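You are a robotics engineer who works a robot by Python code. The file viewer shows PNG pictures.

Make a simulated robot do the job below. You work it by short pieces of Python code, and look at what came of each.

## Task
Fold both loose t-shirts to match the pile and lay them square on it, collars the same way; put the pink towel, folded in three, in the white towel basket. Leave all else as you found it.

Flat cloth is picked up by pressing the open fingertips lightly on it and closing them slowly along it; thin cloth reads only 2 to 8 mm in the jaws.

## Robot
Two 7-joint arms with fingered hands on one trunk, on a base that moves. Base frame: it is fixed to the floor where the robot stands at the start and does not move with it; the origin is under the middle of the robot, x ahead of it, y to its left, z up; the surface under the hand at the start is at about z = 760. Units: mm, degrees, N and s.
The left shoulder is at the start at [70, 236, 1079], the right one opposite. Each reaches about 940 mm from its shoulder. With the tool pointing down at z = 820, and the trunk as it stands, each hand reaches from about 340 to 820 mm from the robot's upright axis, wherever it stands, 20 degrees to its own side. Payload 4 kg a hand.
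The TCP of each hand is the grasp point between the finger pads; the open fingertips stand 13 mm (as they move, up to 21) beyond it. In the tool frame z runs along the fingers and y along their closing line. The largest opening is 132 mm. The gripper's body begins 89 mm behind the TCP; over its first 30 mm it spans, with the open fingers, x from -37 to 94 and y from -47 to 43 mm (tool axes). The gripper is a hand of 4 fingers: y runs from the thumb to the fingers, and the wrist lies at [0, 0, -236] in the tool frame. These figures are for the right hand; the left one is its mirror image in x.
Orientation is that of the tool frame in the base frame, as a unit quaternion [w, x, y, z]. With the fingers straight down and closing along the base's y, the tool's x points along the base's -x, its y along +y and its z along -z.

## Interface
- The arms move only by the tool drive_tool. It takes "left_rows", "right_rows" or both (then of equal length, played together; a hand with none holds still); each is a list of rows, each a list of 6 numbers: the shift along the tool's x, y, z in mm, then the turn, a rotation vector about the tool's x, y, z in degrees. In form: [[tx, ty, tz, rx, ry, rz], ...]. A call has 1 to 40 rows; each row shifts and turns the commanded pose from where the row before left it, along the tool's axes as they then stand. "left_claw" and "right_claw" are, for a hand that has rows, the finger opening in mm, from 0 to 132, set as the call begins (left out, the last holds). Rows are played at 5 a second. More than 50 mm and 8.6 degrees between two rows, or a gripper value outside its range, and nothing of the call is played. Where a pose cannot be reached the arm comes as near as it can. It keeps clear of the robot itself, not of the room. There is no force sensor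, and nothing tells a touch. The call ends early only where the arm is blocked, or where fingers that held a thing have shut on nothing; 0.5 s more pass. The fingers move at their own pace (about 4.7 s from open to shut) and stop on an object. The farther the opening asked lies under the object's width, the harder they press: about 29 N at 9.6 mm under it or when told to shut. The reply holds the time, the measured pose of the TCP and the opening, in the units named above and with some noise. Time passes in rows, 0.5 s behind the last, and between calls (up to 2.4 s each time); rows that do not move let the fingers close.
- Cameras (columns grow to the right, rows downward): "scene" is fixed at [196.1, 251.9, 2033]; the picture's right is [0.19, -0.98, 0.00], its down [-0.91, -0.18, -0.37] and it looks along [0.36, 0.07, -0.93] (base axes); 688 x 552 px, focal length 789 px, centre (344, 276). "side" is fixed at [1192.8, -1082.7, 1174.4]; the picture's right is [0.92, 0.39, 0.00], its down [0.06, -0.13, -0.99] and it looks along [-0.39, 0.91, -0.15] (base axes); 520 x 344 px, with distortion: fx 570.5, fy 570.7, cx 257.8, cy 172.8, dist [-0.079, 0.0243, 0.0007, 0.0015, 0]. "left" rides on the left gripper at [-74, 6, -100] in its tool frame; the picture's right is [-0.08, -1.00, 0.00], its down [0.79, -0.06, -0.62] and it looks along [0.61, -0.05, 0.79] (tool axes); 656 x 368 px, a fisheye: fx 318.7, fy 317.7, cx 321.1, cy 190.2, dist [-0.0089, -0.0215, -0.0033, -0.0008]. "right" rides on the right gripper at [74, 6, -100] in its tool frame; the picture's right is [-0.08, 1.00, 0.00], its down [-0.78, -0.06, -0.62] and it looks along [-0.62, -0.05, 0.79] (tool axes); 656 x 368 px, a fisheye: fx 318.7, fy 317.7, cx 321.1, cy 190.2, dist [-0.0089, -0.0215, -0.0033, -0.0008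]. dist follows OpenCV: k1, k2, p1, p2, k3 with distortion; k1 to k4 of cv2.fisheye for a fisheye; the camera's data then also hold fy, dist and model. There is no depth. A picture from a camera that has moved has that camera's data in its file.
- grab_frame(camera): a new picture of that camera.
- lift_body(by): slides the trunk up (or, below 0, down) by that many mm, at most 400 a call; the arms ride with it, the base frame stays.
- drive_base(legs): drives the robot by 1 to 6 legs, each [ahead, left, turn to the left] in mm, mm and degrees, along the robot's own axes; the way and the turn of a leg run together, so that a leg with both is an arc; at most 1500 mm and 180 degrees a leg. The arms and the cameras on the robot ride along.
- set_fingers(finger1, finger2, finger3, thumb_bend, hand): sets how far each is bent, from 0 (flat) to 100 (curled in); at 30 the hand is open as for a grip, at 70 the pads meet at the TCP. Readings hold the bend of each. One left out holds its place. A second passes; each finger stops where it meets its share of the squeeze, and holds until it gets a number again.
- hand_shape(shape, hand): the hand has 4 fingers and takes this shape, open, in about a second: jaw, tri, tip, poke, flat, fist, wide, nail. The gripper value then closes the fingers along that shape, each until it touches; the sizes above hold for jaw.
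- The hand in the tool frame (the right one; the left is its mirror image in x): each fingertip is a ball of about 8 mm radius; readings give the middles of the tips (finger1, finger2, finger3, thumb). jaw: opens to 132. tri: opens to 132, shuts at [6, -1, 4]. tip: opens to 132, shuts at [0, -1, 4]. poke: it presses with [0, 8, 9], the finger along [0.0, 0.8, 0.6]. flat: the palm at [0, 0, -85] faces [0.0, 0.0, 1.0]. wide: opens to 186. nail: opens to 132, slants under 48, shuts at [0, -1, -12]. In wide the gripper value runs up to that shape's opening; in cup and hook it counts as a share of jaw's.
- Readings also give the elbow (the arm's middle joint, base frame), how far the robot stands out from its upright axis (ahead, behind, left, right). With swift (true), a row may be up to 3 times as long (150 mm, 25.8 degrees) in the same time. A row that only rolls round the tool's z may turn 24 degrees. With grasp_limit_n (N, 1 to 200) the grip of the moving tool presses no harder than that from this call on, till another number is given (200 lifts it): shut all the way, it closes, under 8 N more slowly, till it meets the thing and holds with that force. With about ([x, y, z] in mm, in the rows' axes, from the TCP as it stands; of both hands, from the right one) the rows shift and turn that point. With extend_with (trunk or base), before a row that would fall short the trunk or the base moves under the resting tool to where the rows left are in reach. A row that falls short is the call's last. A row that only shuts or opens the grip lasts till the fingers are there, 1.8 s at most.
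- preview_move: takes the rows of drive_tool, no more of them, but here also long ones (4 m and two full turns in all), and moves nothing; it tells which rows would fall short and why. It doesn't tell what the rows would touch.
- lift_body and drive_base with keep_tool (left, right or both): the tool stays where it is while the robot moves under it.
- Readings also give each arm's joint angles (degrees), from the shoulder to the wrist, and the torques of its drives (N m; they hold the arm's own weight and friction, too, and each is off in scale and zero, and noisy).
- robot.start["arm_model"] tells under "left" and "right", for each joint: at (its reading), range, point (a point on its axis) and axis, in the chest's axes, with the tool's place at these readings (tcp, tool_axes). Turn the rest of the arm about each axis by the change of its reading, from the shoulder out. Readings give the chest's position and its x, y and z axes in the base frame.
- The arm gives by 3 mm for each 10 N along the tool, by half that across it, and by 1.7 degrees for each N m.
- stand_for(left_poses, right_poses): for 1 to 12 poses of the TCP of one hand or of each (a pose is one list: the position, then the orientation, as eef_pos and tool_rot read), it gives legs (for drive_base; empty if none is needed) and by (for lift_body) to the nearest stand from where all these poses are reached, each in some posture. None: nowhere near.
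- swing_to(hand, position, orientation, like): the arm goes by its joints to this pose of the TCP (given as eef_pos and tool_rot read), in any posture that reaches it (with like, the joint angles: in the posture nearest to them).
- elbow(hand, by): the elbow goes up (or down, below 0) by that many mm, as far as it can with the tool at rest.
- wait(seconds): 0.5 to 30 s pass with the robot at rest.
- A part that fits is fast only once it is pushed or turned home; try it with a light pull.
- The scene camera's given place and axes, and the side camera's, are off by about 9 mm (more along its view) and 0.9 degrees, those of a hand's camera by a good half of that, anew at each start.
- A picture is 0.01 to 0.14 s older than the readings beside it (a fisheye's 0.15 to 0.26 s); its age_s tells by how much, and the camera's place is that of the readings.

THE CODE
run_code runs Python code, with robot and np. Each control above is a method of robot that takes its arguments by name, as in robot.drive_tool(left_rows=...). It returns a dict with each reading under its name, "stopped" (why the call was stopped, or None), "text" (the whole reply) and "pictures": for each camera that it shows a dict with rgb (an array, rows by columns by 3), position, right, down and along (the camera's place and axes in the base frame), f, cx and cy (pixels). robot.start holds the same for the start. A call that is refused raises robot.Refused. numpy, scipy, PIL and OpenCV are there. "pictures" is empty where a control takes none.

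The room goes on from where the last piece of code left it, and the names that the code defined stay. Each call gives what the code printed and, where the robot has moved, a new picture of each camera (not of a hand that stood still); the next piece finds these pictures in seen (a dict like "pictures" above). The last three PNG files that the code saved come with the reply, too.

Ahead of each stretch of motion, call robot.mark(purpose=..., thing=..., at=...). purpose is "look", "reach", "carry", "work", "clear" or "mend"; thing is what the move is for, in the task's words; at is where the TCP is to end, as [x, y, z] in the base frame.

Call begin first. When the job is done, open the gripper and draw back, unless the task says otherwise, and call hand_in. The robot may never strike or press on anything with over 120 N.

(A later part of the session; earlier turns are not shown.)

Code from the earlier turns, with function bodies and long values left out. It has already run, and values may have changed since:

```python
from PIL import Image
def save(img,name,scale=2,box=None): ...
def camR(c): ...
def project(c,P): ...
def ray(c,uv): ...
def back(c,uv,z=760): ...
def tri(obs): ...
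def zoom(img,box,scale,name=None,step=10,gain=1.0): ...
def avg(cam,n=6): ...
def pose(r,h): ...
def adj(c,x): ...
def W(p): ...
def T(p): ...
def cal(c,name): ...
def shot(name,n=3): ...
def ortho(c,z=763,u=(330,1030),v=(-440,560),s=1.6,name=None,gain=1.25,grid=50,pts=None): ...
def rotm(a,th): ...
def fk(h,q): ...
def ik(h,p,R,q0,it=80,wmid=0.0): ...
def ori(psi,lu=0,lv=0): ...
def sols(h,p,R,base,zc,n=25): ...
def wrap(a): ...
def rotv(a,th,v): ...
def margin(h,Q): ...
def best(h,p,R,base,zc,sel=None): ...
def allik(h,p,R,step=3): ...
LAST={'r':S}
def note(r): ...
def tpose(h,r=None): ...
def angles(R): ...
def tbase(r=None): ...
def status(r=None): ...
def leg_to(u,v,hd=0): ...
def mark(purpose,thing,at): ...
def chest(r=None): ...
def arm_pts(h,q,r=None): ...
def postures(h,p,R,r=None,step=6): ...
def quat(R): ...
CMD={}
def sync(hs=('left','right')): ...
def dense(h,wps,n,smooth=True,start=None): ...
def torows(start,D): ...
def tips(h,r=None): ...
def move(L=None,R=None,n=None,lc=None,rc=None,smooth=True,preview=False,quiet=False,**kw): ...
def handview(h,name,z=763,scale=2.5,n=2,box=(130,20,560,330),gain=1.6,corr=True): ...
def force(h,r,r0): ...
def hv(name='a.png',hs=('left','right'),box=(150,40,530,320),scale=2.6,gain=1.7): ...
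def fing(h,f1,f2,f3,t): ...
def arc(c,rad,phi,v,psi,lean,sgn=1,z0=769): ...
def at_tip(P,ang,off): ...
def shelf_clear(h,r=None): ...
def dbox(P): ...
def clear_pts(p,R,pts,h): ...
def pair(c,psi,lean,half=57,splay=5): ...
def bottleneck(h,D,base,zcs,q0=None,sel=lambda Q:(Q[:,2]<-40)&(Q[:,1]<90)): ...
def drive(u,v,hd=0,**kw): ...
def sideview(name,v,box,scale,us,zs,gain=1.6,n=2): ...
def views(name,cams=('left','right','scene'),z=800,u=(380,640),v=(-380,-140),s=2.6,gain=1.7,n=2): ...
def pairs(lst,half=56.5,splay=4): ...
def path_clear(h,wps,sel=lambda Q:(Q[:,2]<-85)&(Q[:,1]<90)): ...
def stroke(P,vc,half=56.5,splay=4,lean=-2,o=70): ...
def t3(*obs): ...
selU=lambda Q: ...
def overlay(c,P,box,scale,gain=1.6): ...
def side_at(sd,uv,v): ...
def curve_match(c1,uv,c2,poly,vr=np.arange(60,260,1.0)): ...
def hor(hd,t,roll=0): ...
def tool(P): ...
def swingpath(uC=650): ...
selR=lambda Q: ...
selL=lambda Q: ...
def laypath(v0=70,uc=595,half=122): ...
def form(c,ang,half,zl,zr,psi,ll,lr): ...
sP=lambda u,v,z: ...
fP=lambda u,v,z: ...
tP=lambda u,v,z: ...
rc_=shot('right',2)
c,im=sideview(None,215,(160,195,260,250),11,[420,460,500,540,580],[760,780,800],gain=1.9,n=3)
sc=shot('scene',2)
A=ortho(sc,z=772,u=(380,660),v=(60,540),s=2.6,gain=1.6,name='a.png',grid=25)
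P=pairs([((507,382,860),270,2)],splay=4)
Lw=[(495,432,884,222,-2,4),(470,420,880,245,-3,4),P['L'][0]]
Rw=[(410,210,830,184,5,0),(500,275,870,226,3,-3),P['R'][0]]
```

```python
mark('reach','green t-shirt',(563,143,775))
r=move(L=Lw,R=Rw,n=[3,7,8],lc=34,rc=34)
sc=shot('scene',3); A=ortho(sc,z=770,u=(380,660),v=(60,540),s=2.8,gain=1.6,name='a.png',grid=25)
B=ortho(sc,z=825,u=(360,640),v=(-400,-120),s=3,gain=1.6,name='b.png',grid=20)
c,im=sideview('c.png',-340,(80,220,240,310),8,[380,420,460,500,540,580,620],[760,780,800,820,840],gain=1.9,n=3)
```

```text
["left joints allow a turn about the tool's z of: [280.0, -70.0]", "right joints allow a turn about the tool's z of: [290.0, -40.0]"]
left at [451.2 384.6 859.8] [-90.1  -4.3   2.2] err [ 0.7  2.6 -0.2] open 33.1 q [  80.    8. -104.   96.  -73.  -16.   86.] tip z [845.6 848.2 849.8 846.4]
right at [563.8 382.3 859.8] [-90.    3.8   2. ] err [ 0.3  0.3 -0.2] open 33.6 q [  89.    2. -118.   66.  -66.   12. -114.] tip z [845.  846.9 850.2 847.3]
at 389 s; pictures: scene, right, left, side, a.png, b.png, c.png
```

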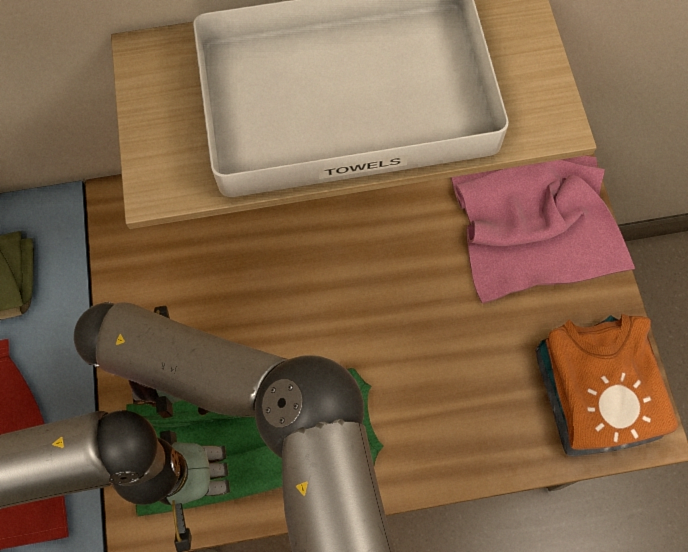

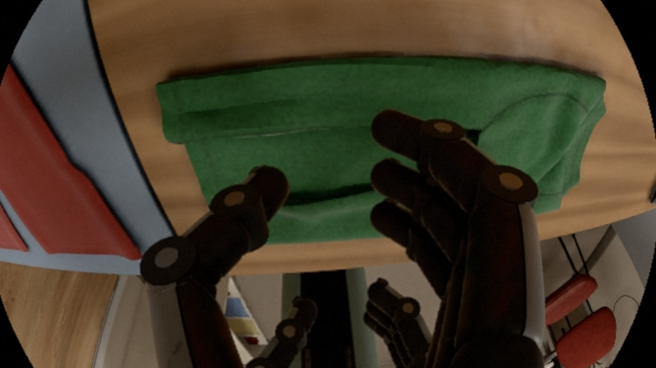

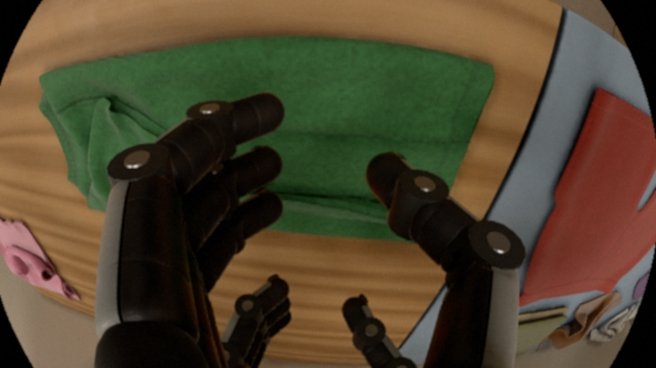

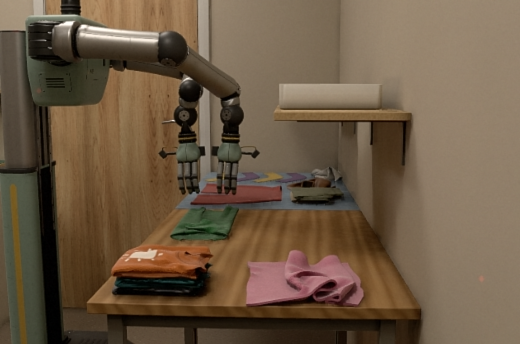

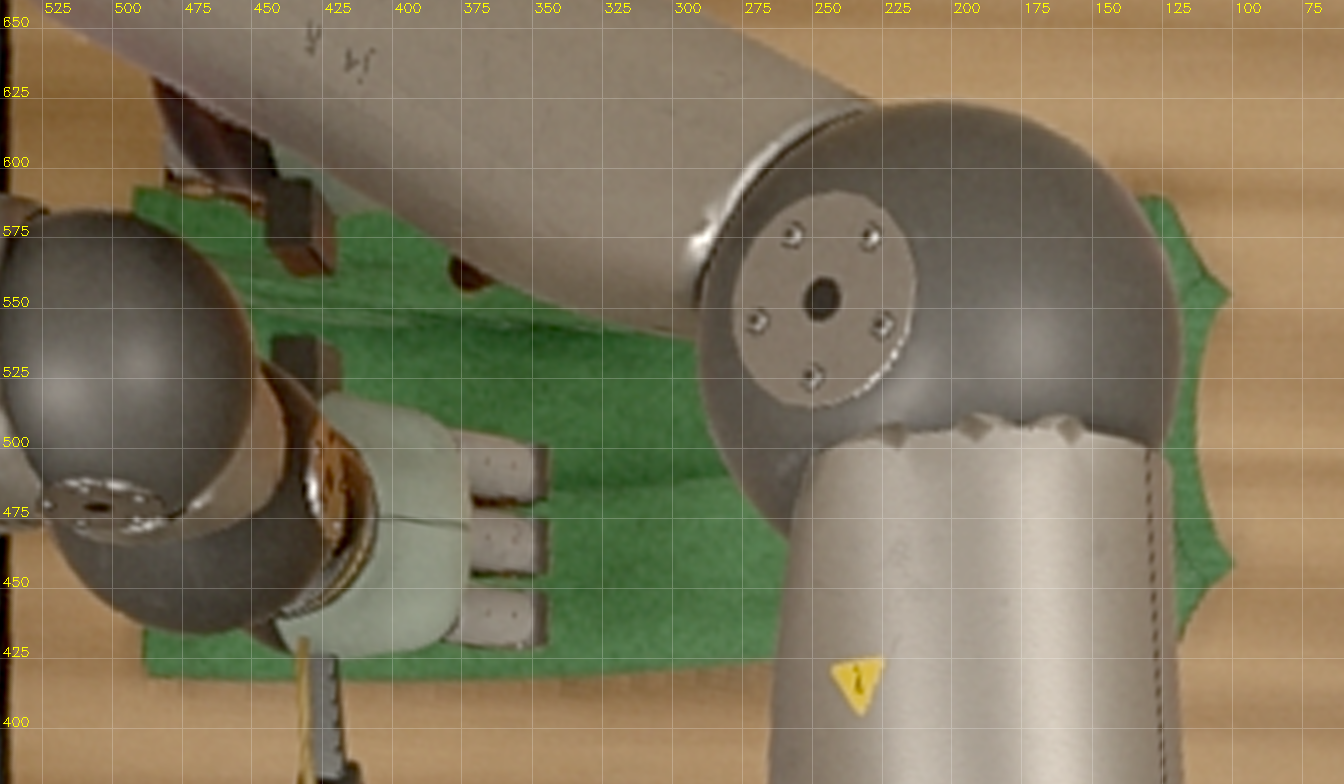

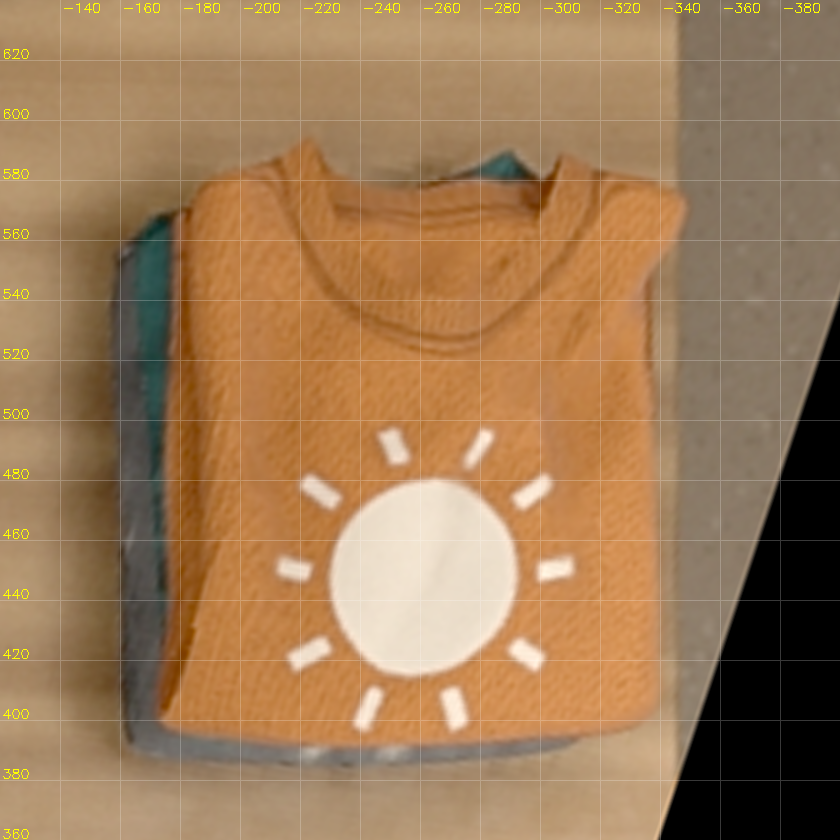

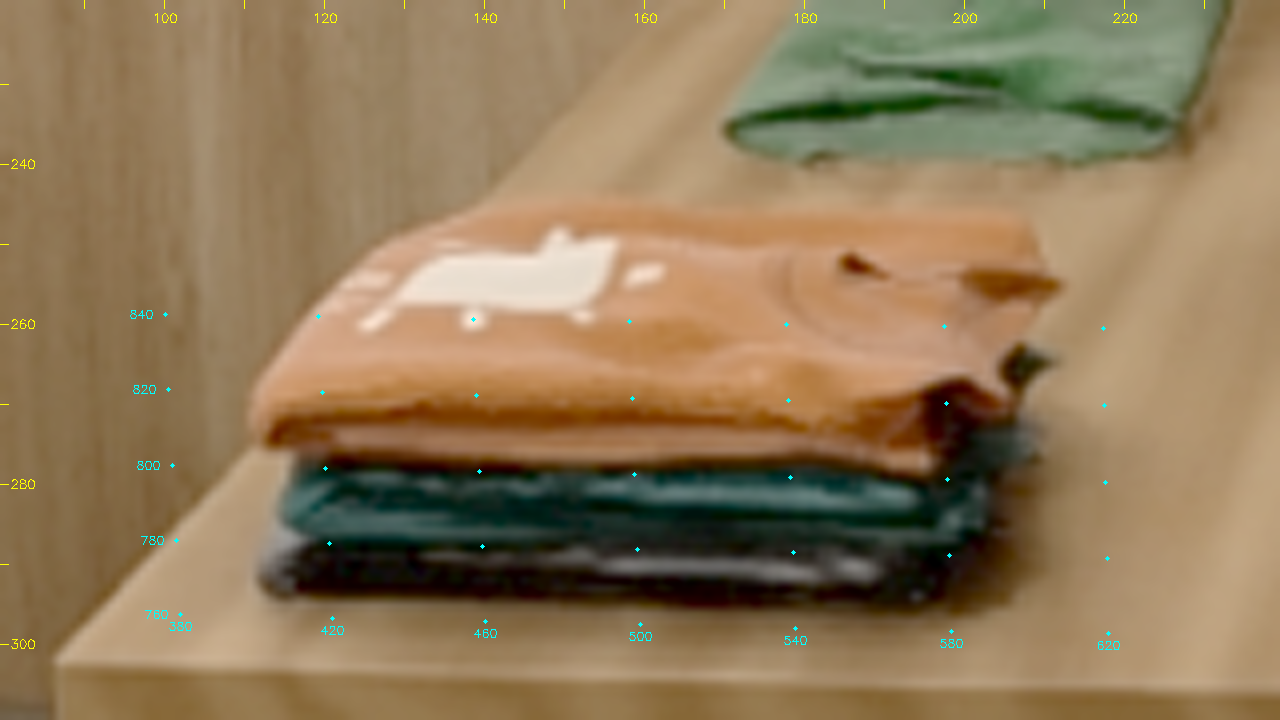

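```python
r=drive(3,170,0)
for h in CMD: CMD[h][3]%=360
views('a.png',cams=('left','right'),z=768,u=(400,620),v=(70,290),s=4,gain=1.9)
```

```text
t 392.1 base [ -1.7 169.3  -0.4] chest z 1318.1
left [450.2 140.9 860.2] [-90.4  -4.3   2.2] open 33.1 q [  80.2    8.4 -104.4   95.8  -72.6  -15.6   86.2] elbow [ 413.2  424.6 1251. ]
right [563.3 137.9 860. ] [-90.3   4.    2. ] open 33.6 q [  85.1    3.5 -111.3   64.5  -71.8    7.  -117.5] elbow [ 416.2  -58.3 1276.8]
at 392 s; pictures: scene, right, left, side, a.png
```

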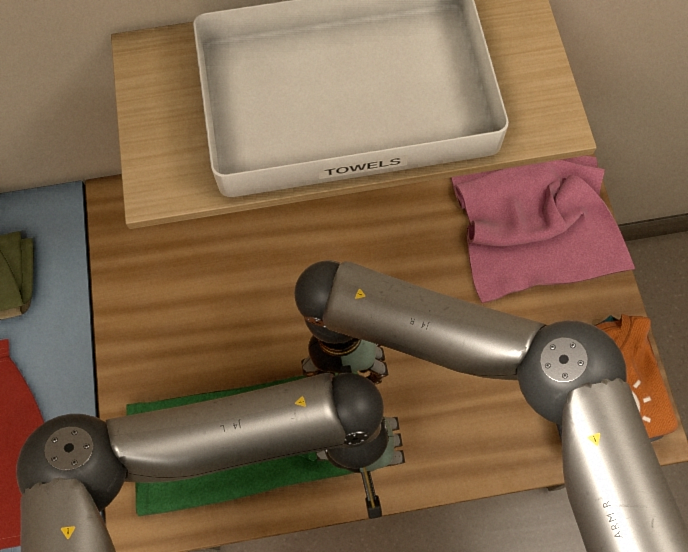

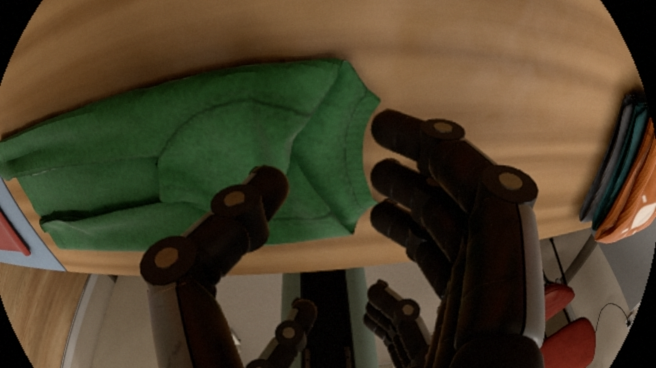

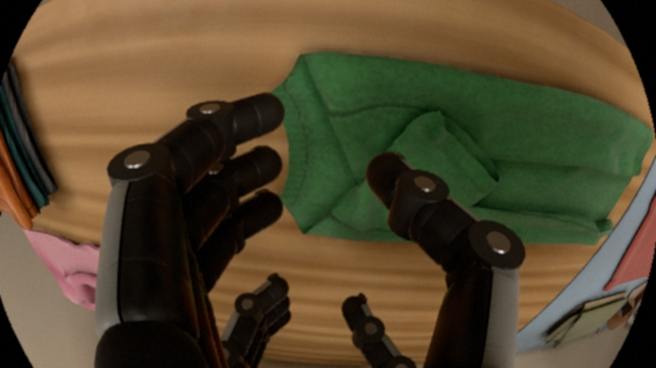

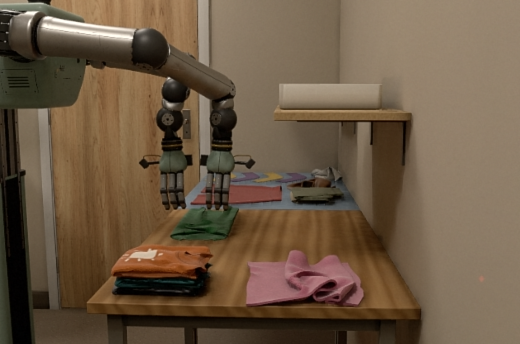

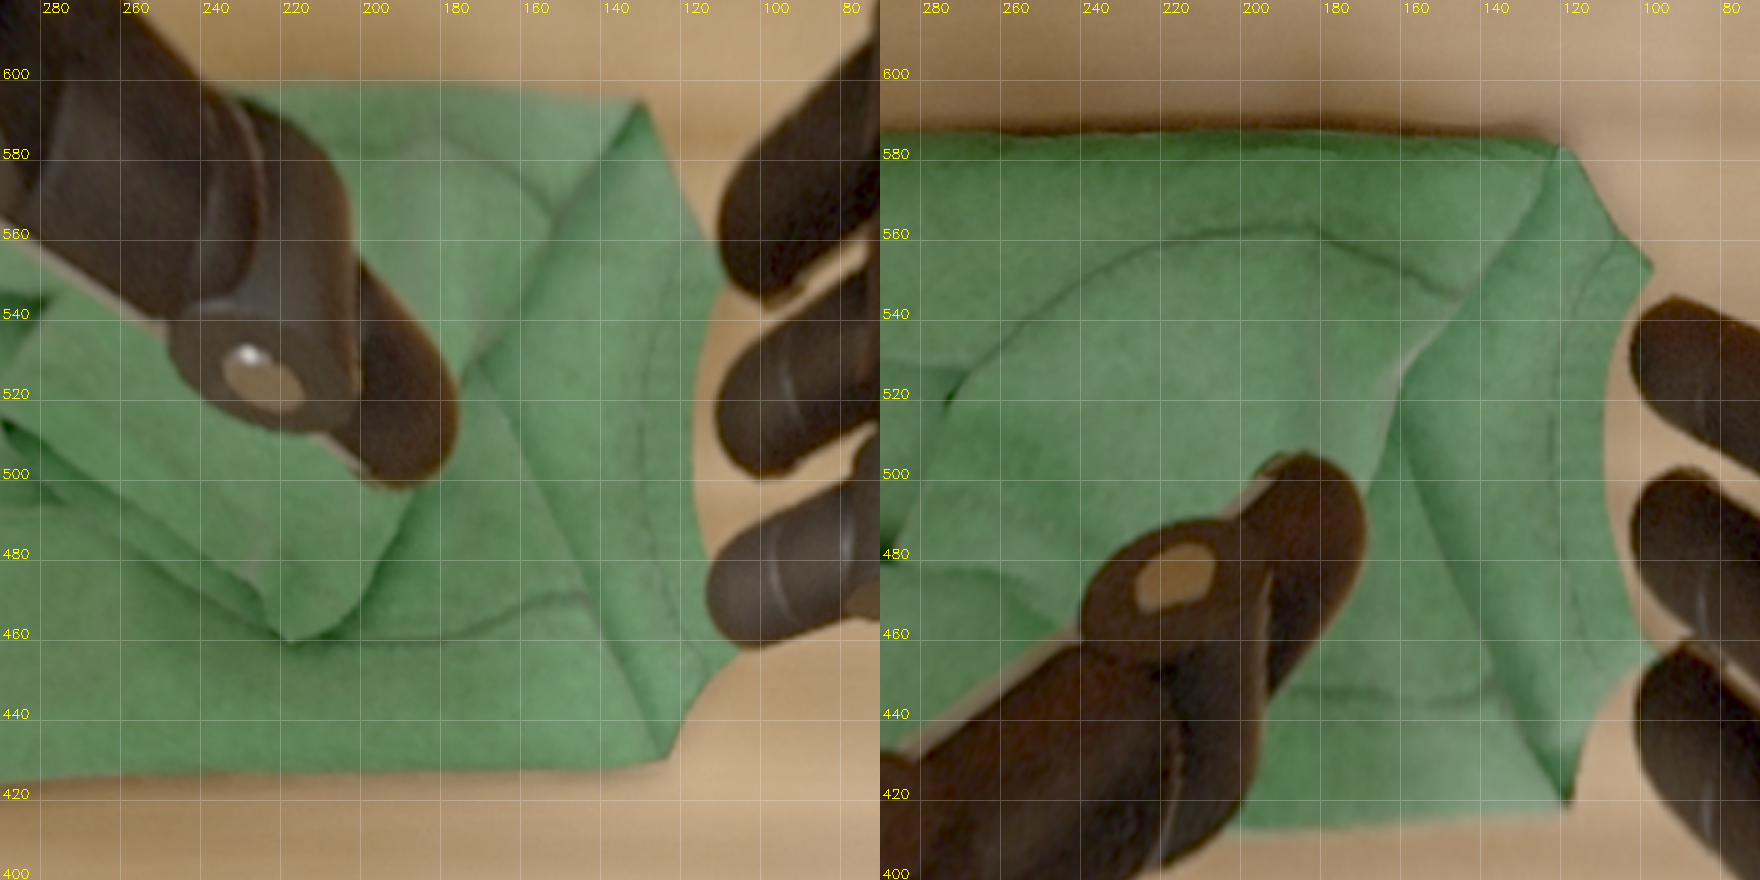

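```python
r0=LAST['r']
Lw=[(451,147,800,270,-3.5,0),(451,146,773,270,-3.5,0)]; Rw=[(564,143,800,270,3.5,0),(563.5,143,773,270,3.5,0)]
r=move(L=Lw,R=Rw,n=[4,4])
print(force('left',r,r0),force('right',r,r0))
hv('b.png',box=(200,40,460,280),scale=3.2)
```

```text
["left joints allow a turn about the tool's z of: [270.0, -50.0]", "right joints allow a turn about the tool's z of: [360.0, -10.0]"]
left at [450.5 147.  776.1] [-90.1  -3.7  -0. ] err [-0.5  1.   3.1] open 34.2 q [  72.    5. -110.   84.  -66.  -19.   78.] tip z [761.1 763.6 764.9 764.4]
right at [563.9 145.2 775.8] [-89.7   3.4  -0.1] err [0.4 2.2 2.8] open 33.8 q [  76.   -0. -116.   53.  -63.    7. -123.] tip z [760.2 762.  765.1 764.9]
[1.2 1.4 5.5] [-0.2  0.4  7.9]
at 394 s; pictures: scene, right, left, side, b.png
```

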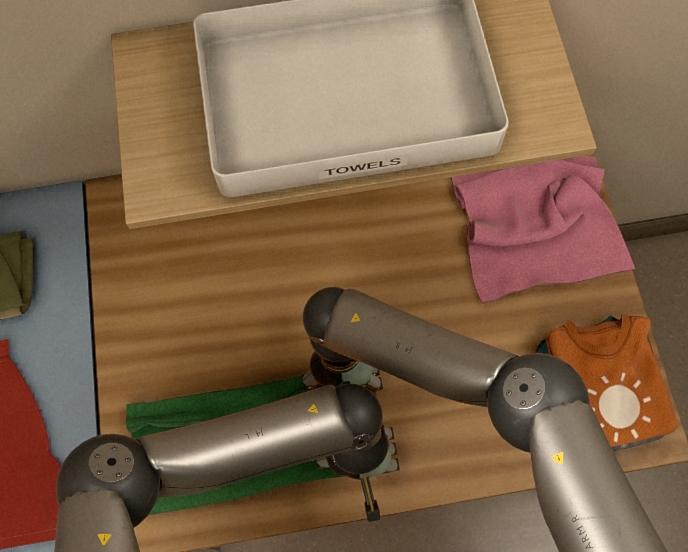

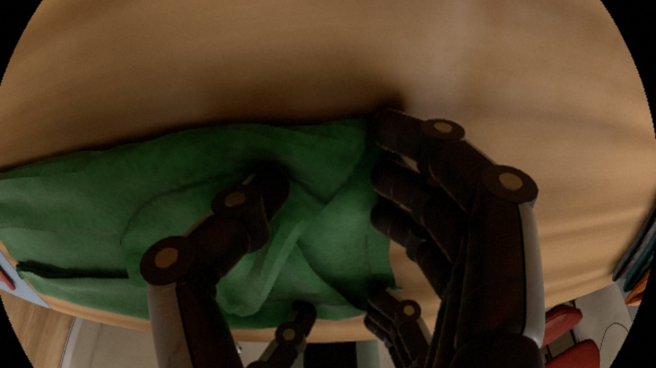

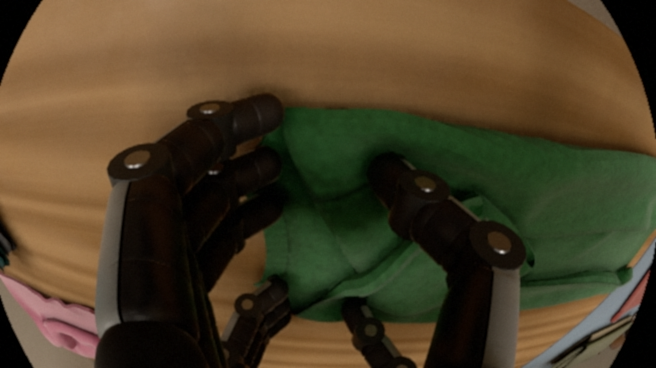

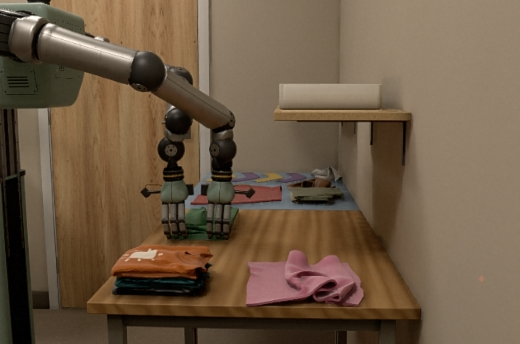

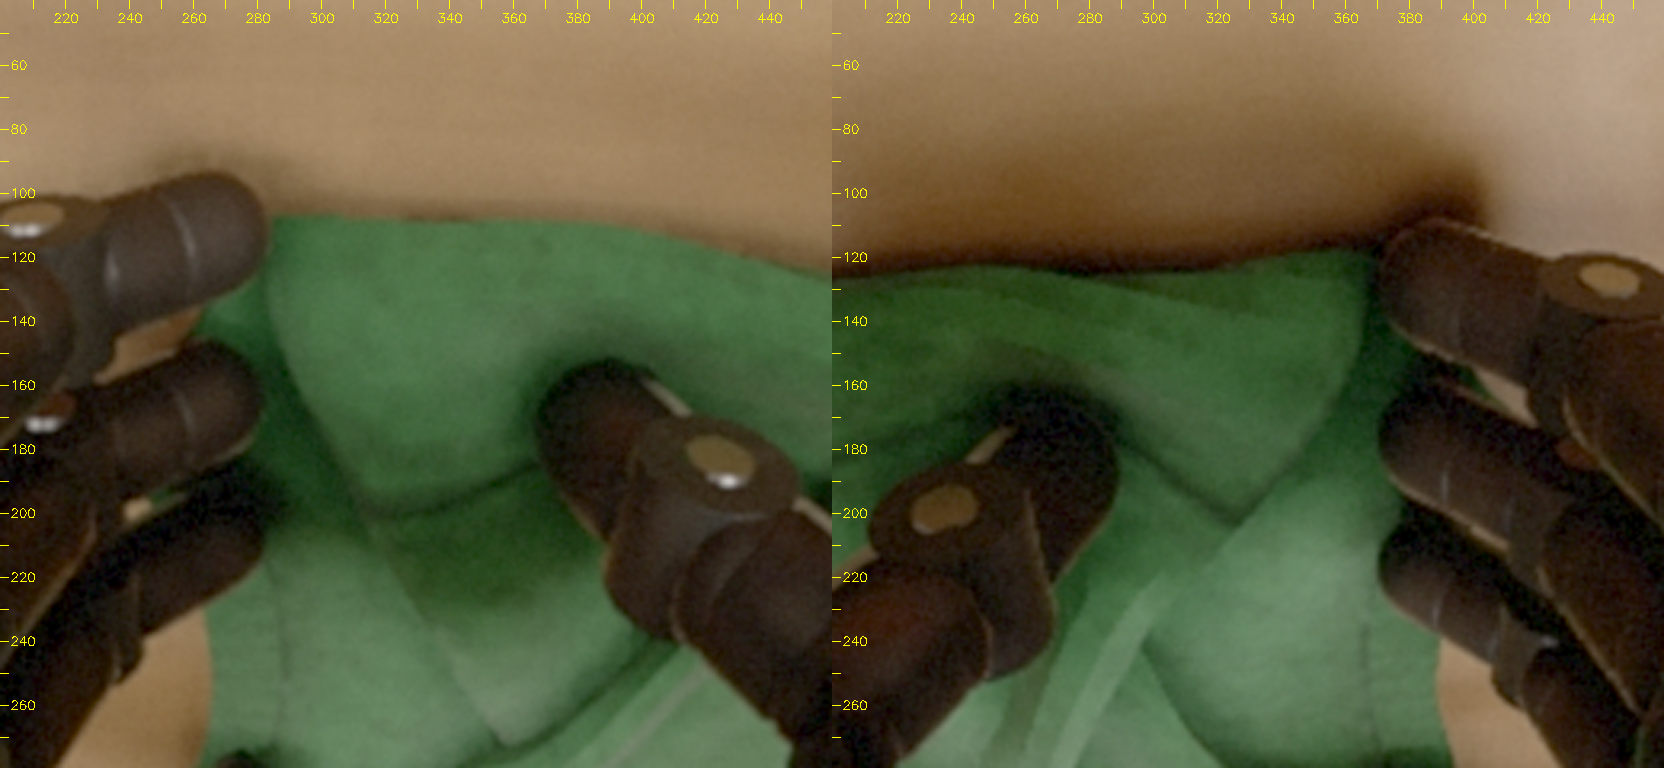

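```python
r=fing('left',69,71,69,71); r=fing('right',69,71,69,71)
hv('b.png',box=(200,40,460,280),scale=3.2)
P=pairs([((507,150,812),270,-4,0,4),((507,175,900),268,-12,0,5),((507,215,1010),258,-20,0,6),((507,245,1110),240,-24,0,6),((507,250,1175),215,-25,0,6),((510,235,1205),180,-25,0,6)])
move(**P,n=[4,4,5,5,5,7],preview=True)
```

```text
left open 16.1 [69.0, 68.0, 69.0, 69.0] [[-22.7, 10.0, 6.0], [-0.5, 10.9, 6.0], [22.4, 10.0, 5.2], [0.0, -11.1, 4.3]]
right open 15.8 [69.0, 69.0, 69.0, 69.0] [[22.9, 8.8, 5.1], [-0.1, 11.4, 5.1], [-22.9, 9.8, 5.8], [0.4, -10.7, 4.3]]
left rows 30 max step 26.0 5.3
right rows 30 max step 25.5 5.3
every row is in reach
at 397 s; pictures: scene, right, left, side, b.png
```

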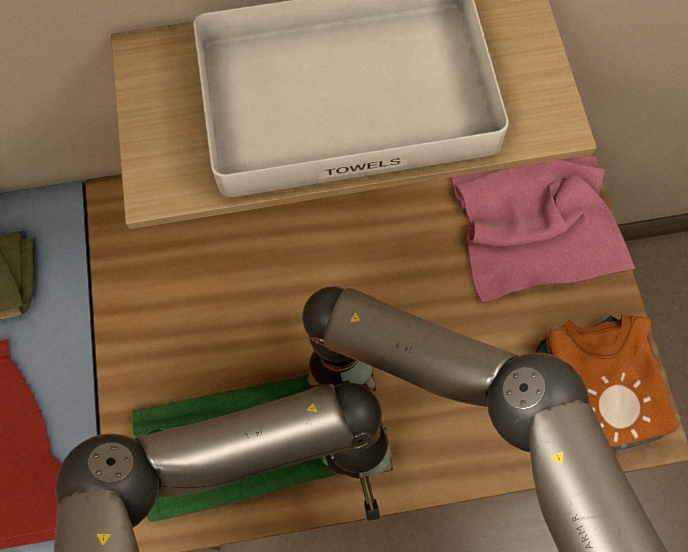

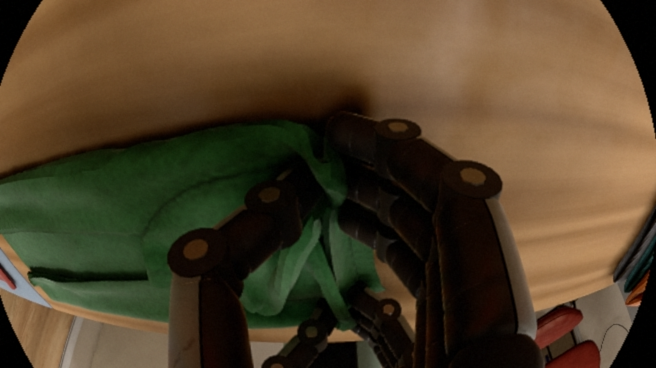

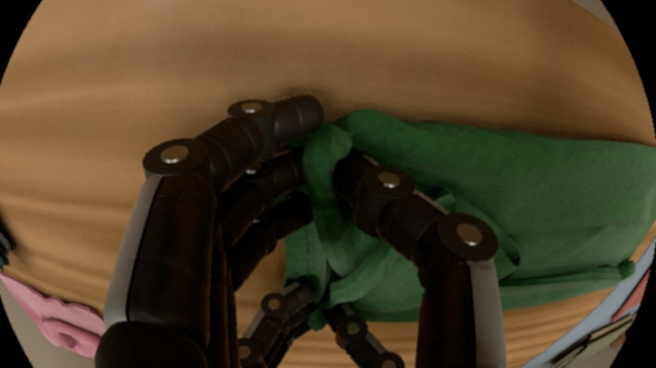

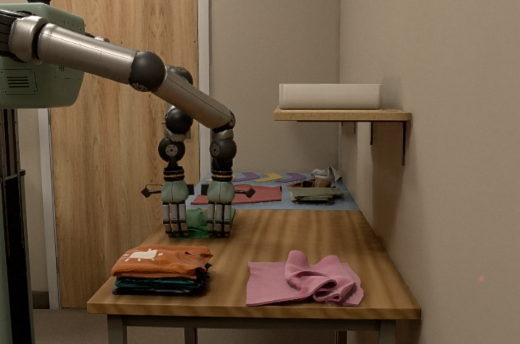

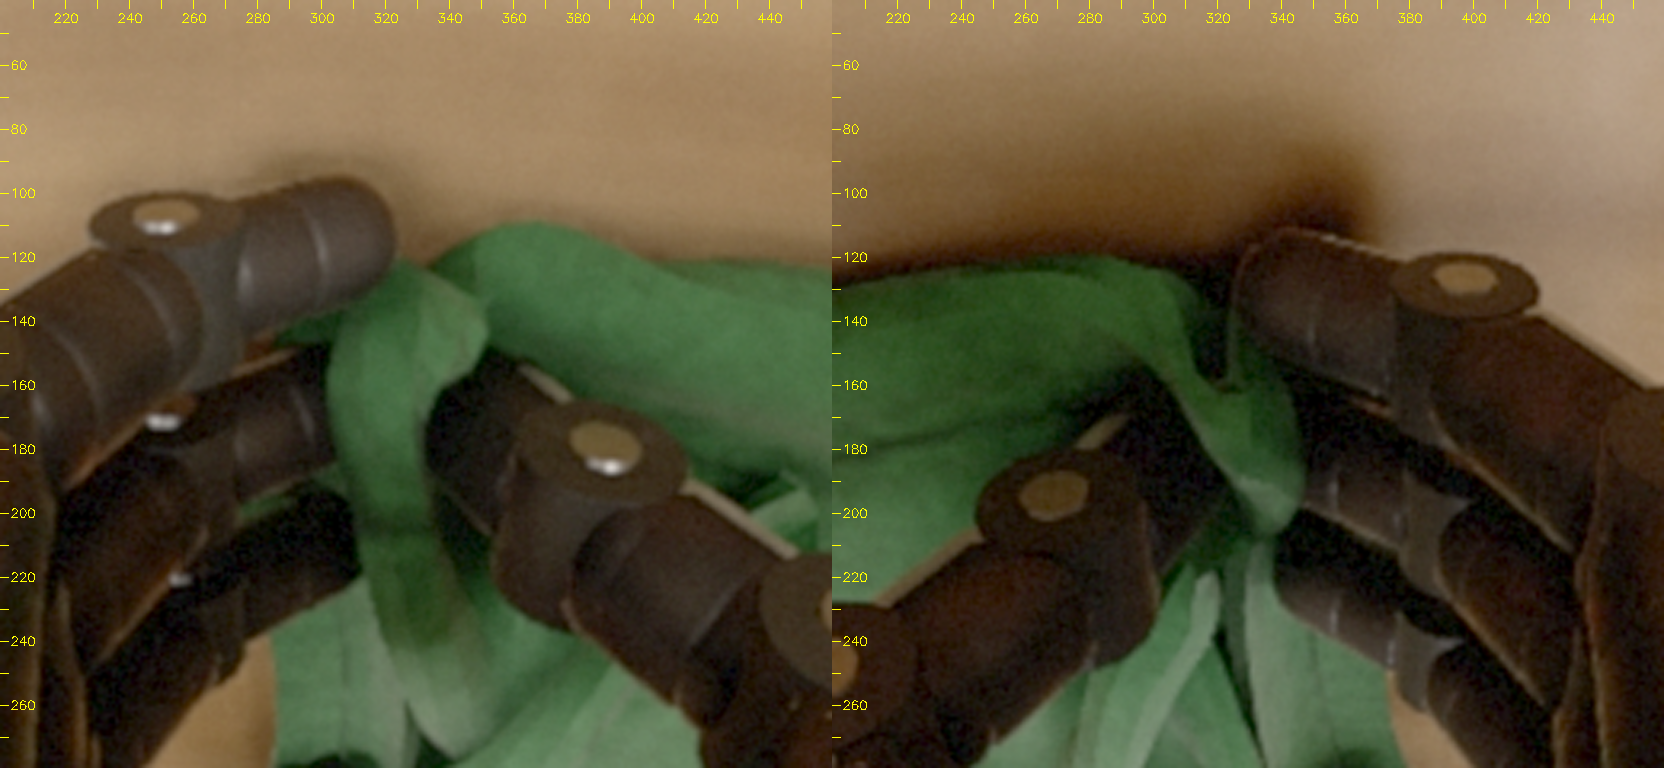

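```python
print(CMD)
print(status())
```

```text
{'left': array([451. , 146. , 773. , 270. ,  -3.5,   0. ]), 'right': array([563.5, 143. , 773. , 270. ,   3.5,   0. ])}
t 396.9 base [ -1.6 169.4  -0.4] chest z 1318.1
left [451.7 147.2 776.4] [-90.1  -3.7   0.1] open 16.1 q [  72.4    4.9 -109.6   83.4  -66.2  -18.8   78.4] elbow [ 400.6  404.8 1203.2]
right [564.4 146.  776.5] [-89.7   3.3  -0.2] open 15.8 q [  76.5   -0.5 -115.8   52.8  -63.     6.8 -123.2] elbow [ 405.   -35.9 1224. ]
None
at 397 s; pictures: none, as the robot has not moved
```

```python
mark('carry','green t-shirt',(510,235,1205))
P=pairs([((507,150,812),270,-4,0,4),((507,175,900),268,-12,0,5),((507,215,1010),258,-20,0,6),((507,245,1110),240,-24,0,6),((507,250,1175),215,-25,0,6),((510,235,1205),180,-25,0,6)])
r=move(**P,n=[4,4,5,5,5,7])
status()
sideview('a.png',235,(100,0,420,344),3,[400,500,600],[760,840,900,1000,1100,1200])
```

```text
["left joints allow a turn about the tool's z of: [180.0, -170.0]", "right joints allow a turn about the tool's z of: [160.0, -190.0]"]
left at [ 510.   292.1 1205.4] [-179.9  -25.1    6. ] err [-0.   0.6  0.4] open 15.6 q [ 144.   34. -120.  127.  -60.   11.    2.] tip z [1185.4 1187.3 1190.8 1197.6]
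right at [ 509.4  180.  1205.1] [180.  -24.9  -6. ] err [-0.6  1.5  0.1] open 15.6 q [ 132.   15. -103.  115.  -70.   10.   11.] tip z [1185.6 1187.7 1190.1 1198.3]
t 404.1 base [ -1.7 169.3  -0.4] chest z 1318.5
left [ 510.   292.1 1205.4] [-179.9  -25.1    6. ] open 15.6 q [ 144.2   34.2 -120.2  127.2  -59.8   11.1    1.8] elbow [ 261.1  577.7 1555. ]
right [ 509.4  180.  1205.1] [180.  -24.9  -6. ] open 15.6 q [ 131.5   15.4 -103.3  114.7  -69.5    9.6   11.1] elbow [ 331.6 -129.6 1540.9]
at 405 s; pictures: scene, right, left, side, a.png
```

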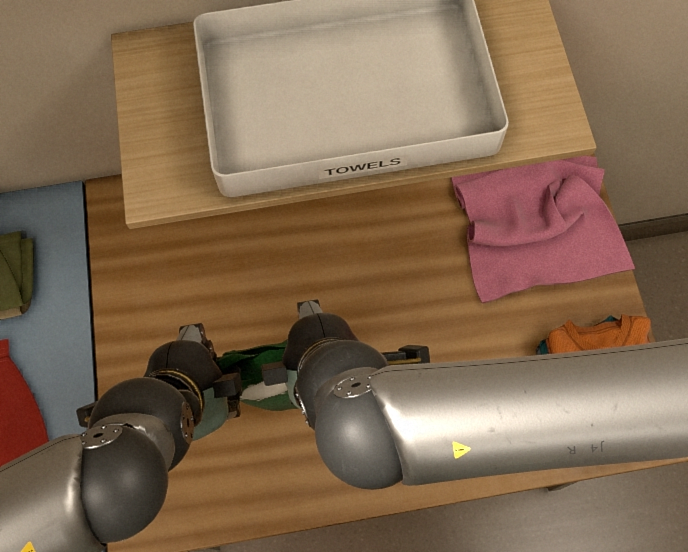

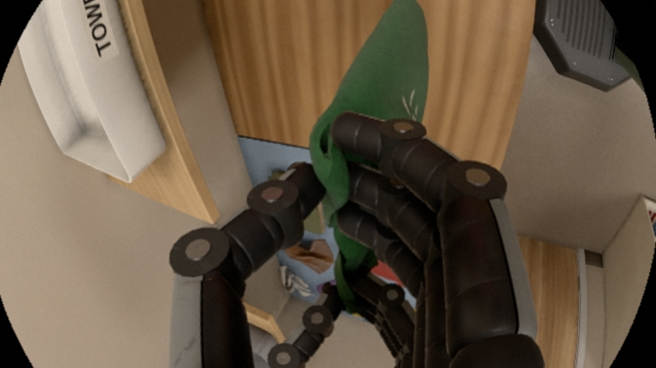

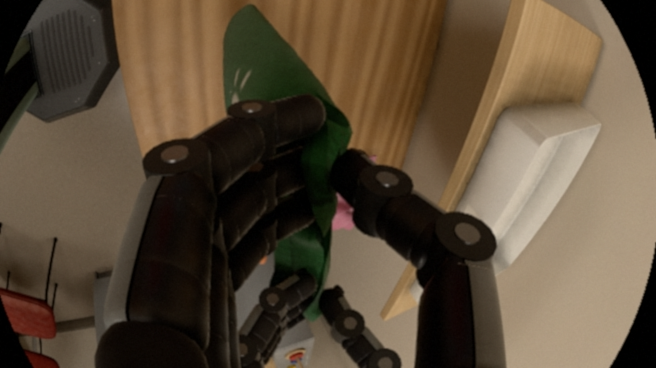

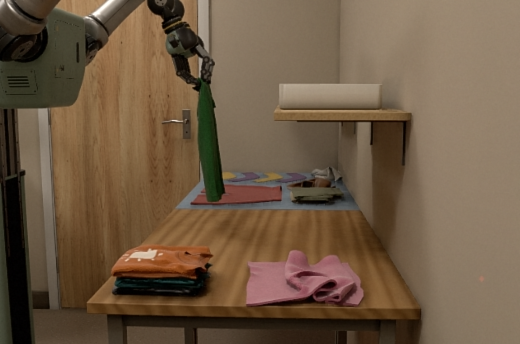

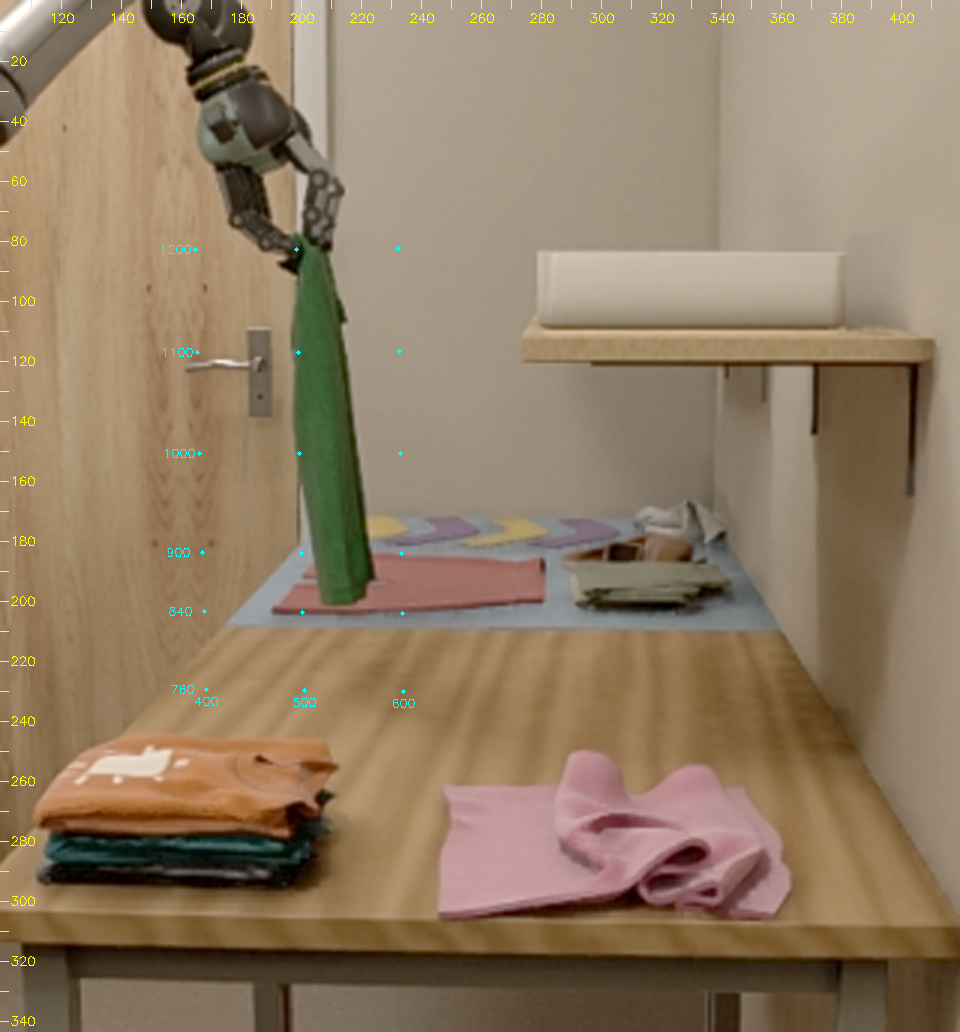

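```python
mark('carry','green t-shirt',(510,-189,1205))
drive(-2,-255,0)
for h in CMD: CMD[h][3]%=360
print(CMD)
sideview('a.png',-189,(60,0,380,344),3,[400,500,600],[760,840,900,1000,1100,1200])
```

```text
t 408.1 base [   0.2 -250.7   -0.4] chest z 1318.4
left [ 509.9 -126.  1205. ] [-179.6  -25.2    6. ] open 15.6 q [ 144.2   34.2 -120.2  127.2  -59.8   11.1    1.9] elbow [ 261.1  156.8 1555. ]
right [ 509.3 -238.1 1205. ] [-179.9  -24.9   -5.9] open 15.6 q [ 131.5   15.4 -103.3  114.7  -69.5    9.6   11.1] elbow [ 332.5 -550.  1540.8]
{'left': array([ 509.9, -126. , 1205. ,  180.4,  -25.2,    6. ]), 'right': array([ 509.3, -238.1, 1205. ,  180.1,  -24.9,   -5.9])}
at 409 s; pictures: scene, right, left, side, a.png
```

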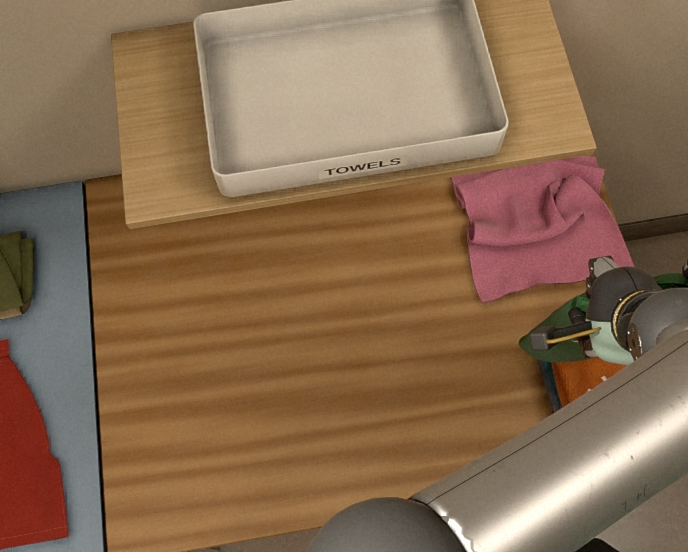

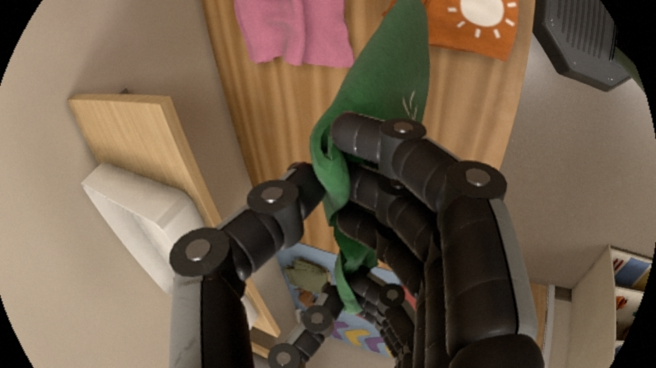

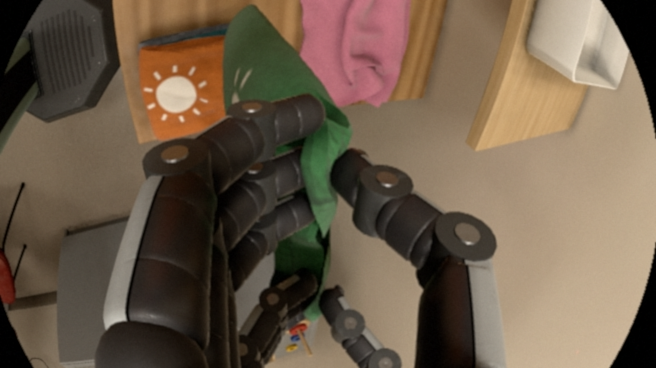

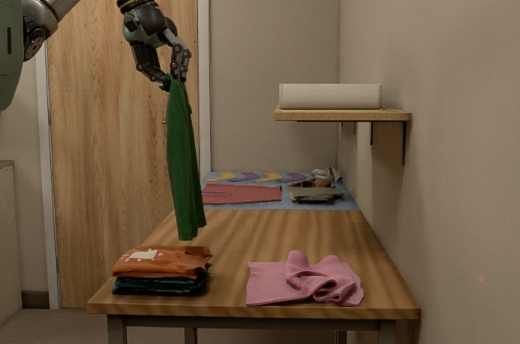

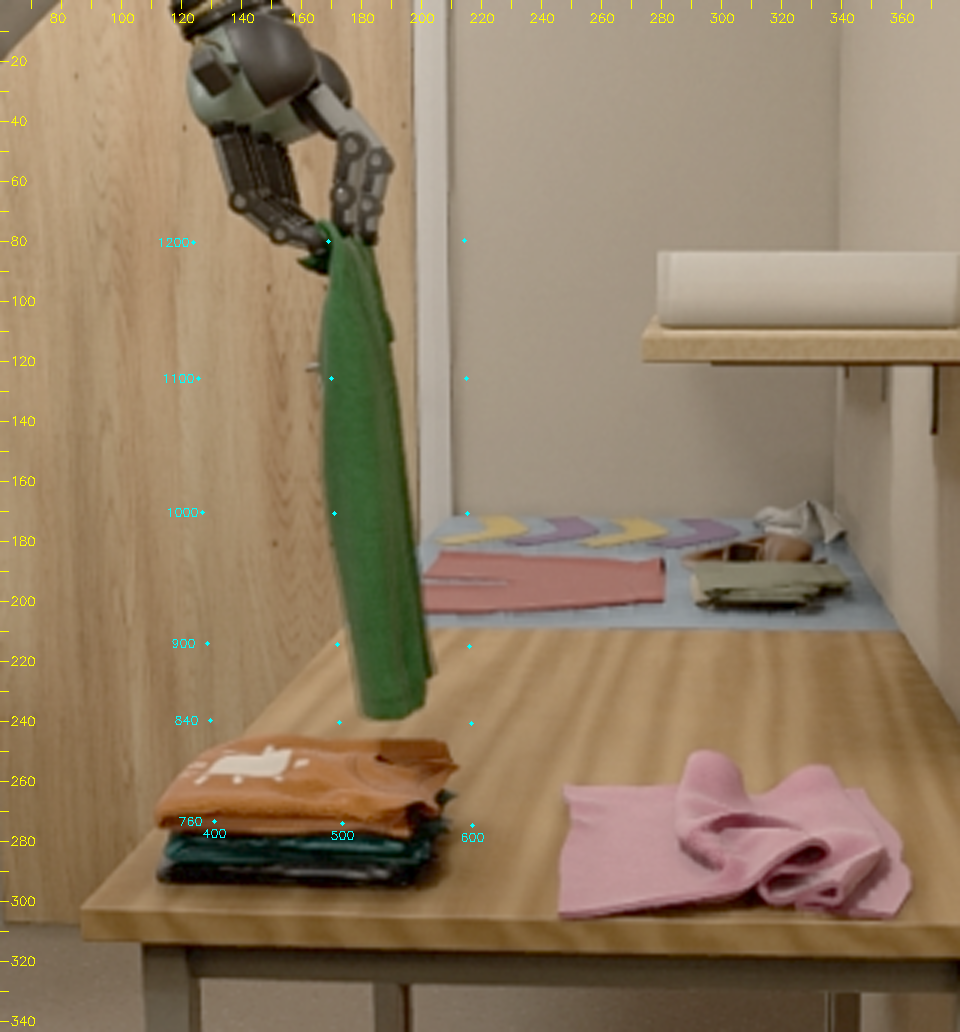

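```python
sd=shot('side',3)
for uv,v in [((180,238),-262),((191,239.5),-265),((201,235),-230),((205,225),-100),((130,252),-340),((208,250),-180),((113,272),-342),((198,272),-342),((211,255),-180)]:
    print(uv,v,side_at(sd,uv,v))
views('b.png',cams=('left','right'),z=855,u=(380,680),v=(-380,-40),s=2.4)
```

```text
(180, 238) -262 [ 530.7 -262.   864.9]
(191, 239.5) -265 [ 554.9 -265.   862.7]
(201, 235) -230 [ 571.2 -230.   863.7]
(205, 225) -100 [ 561.5 -100.   855. ]
(130, 252) -340 [ 442.7 -340.   855.2]
(208, 250) -180 [ 579.  -180.   815.7]
(113, 272) -342 [ 406.2 -342.   813.2]
(198, 272) -342 [ 580.7 -342.   816.3]
(211, 255) -180 [ 585.7 -180.   804. ]
at 410 s; pictures: b.png
```

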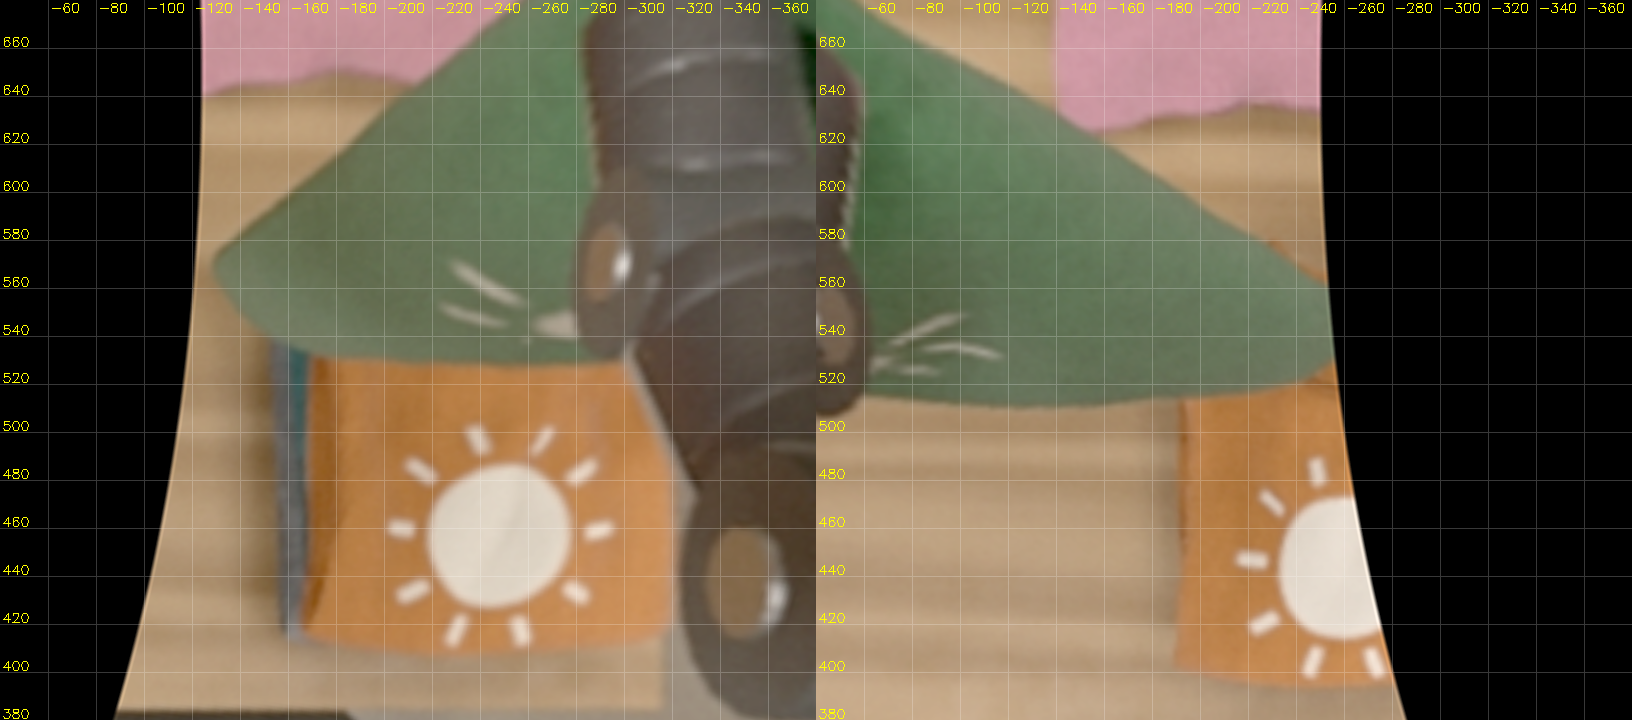

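```python
mark('carry','green t-shirt',(522,-257,1160))
P=pairs([((535,-240,1198),180,-25,0,6),((545,-257,1180),180,-25,0,6),((522,-257,1160),180,-24,0,6)])
move(**P,n=[5,4,4],preview=True)
r=move(**P,n=[5,4,4])
sideview('a.png',-257,(60,100,300,330),4,[400,500,600],[760,800,840,900,1000,1100])
views('b.png',cams=('left','right','scene'),z=825,u=(360,660),v=(-380,-140),s=2.4)
```

```text
left rows 13 max step 16.2 0.4
right rows 13 max step 16.5 0.4
every row is in reach
["left joints allow a turn about the tool's z of: [190.0, -170.0]", "right joints allow a turn about the tool's z of: [170.0, -180.0]"]
left at [ 521.5 -202.6 1160.6] [179.9 -23.8   5.9] err [-0.5 -2.1  0.6] open 15.6 q [ 136.   21. -118.  121.  -58.    7.    8.] tip z [1140.9 1142.6 1146.  1152.6]
right at [ 521.7 -317.  1160.3] [-180.   -24.    -6.1] err [-0.3 -3.5  0.3] open 15.6 q [ 128.   27. -109.  122.  -67.    4.    5.] tip z [1140.8 1143.  1145.4 1153.3]
at 414 s; pictures: scene, right, left, side, a.png, b.png
```

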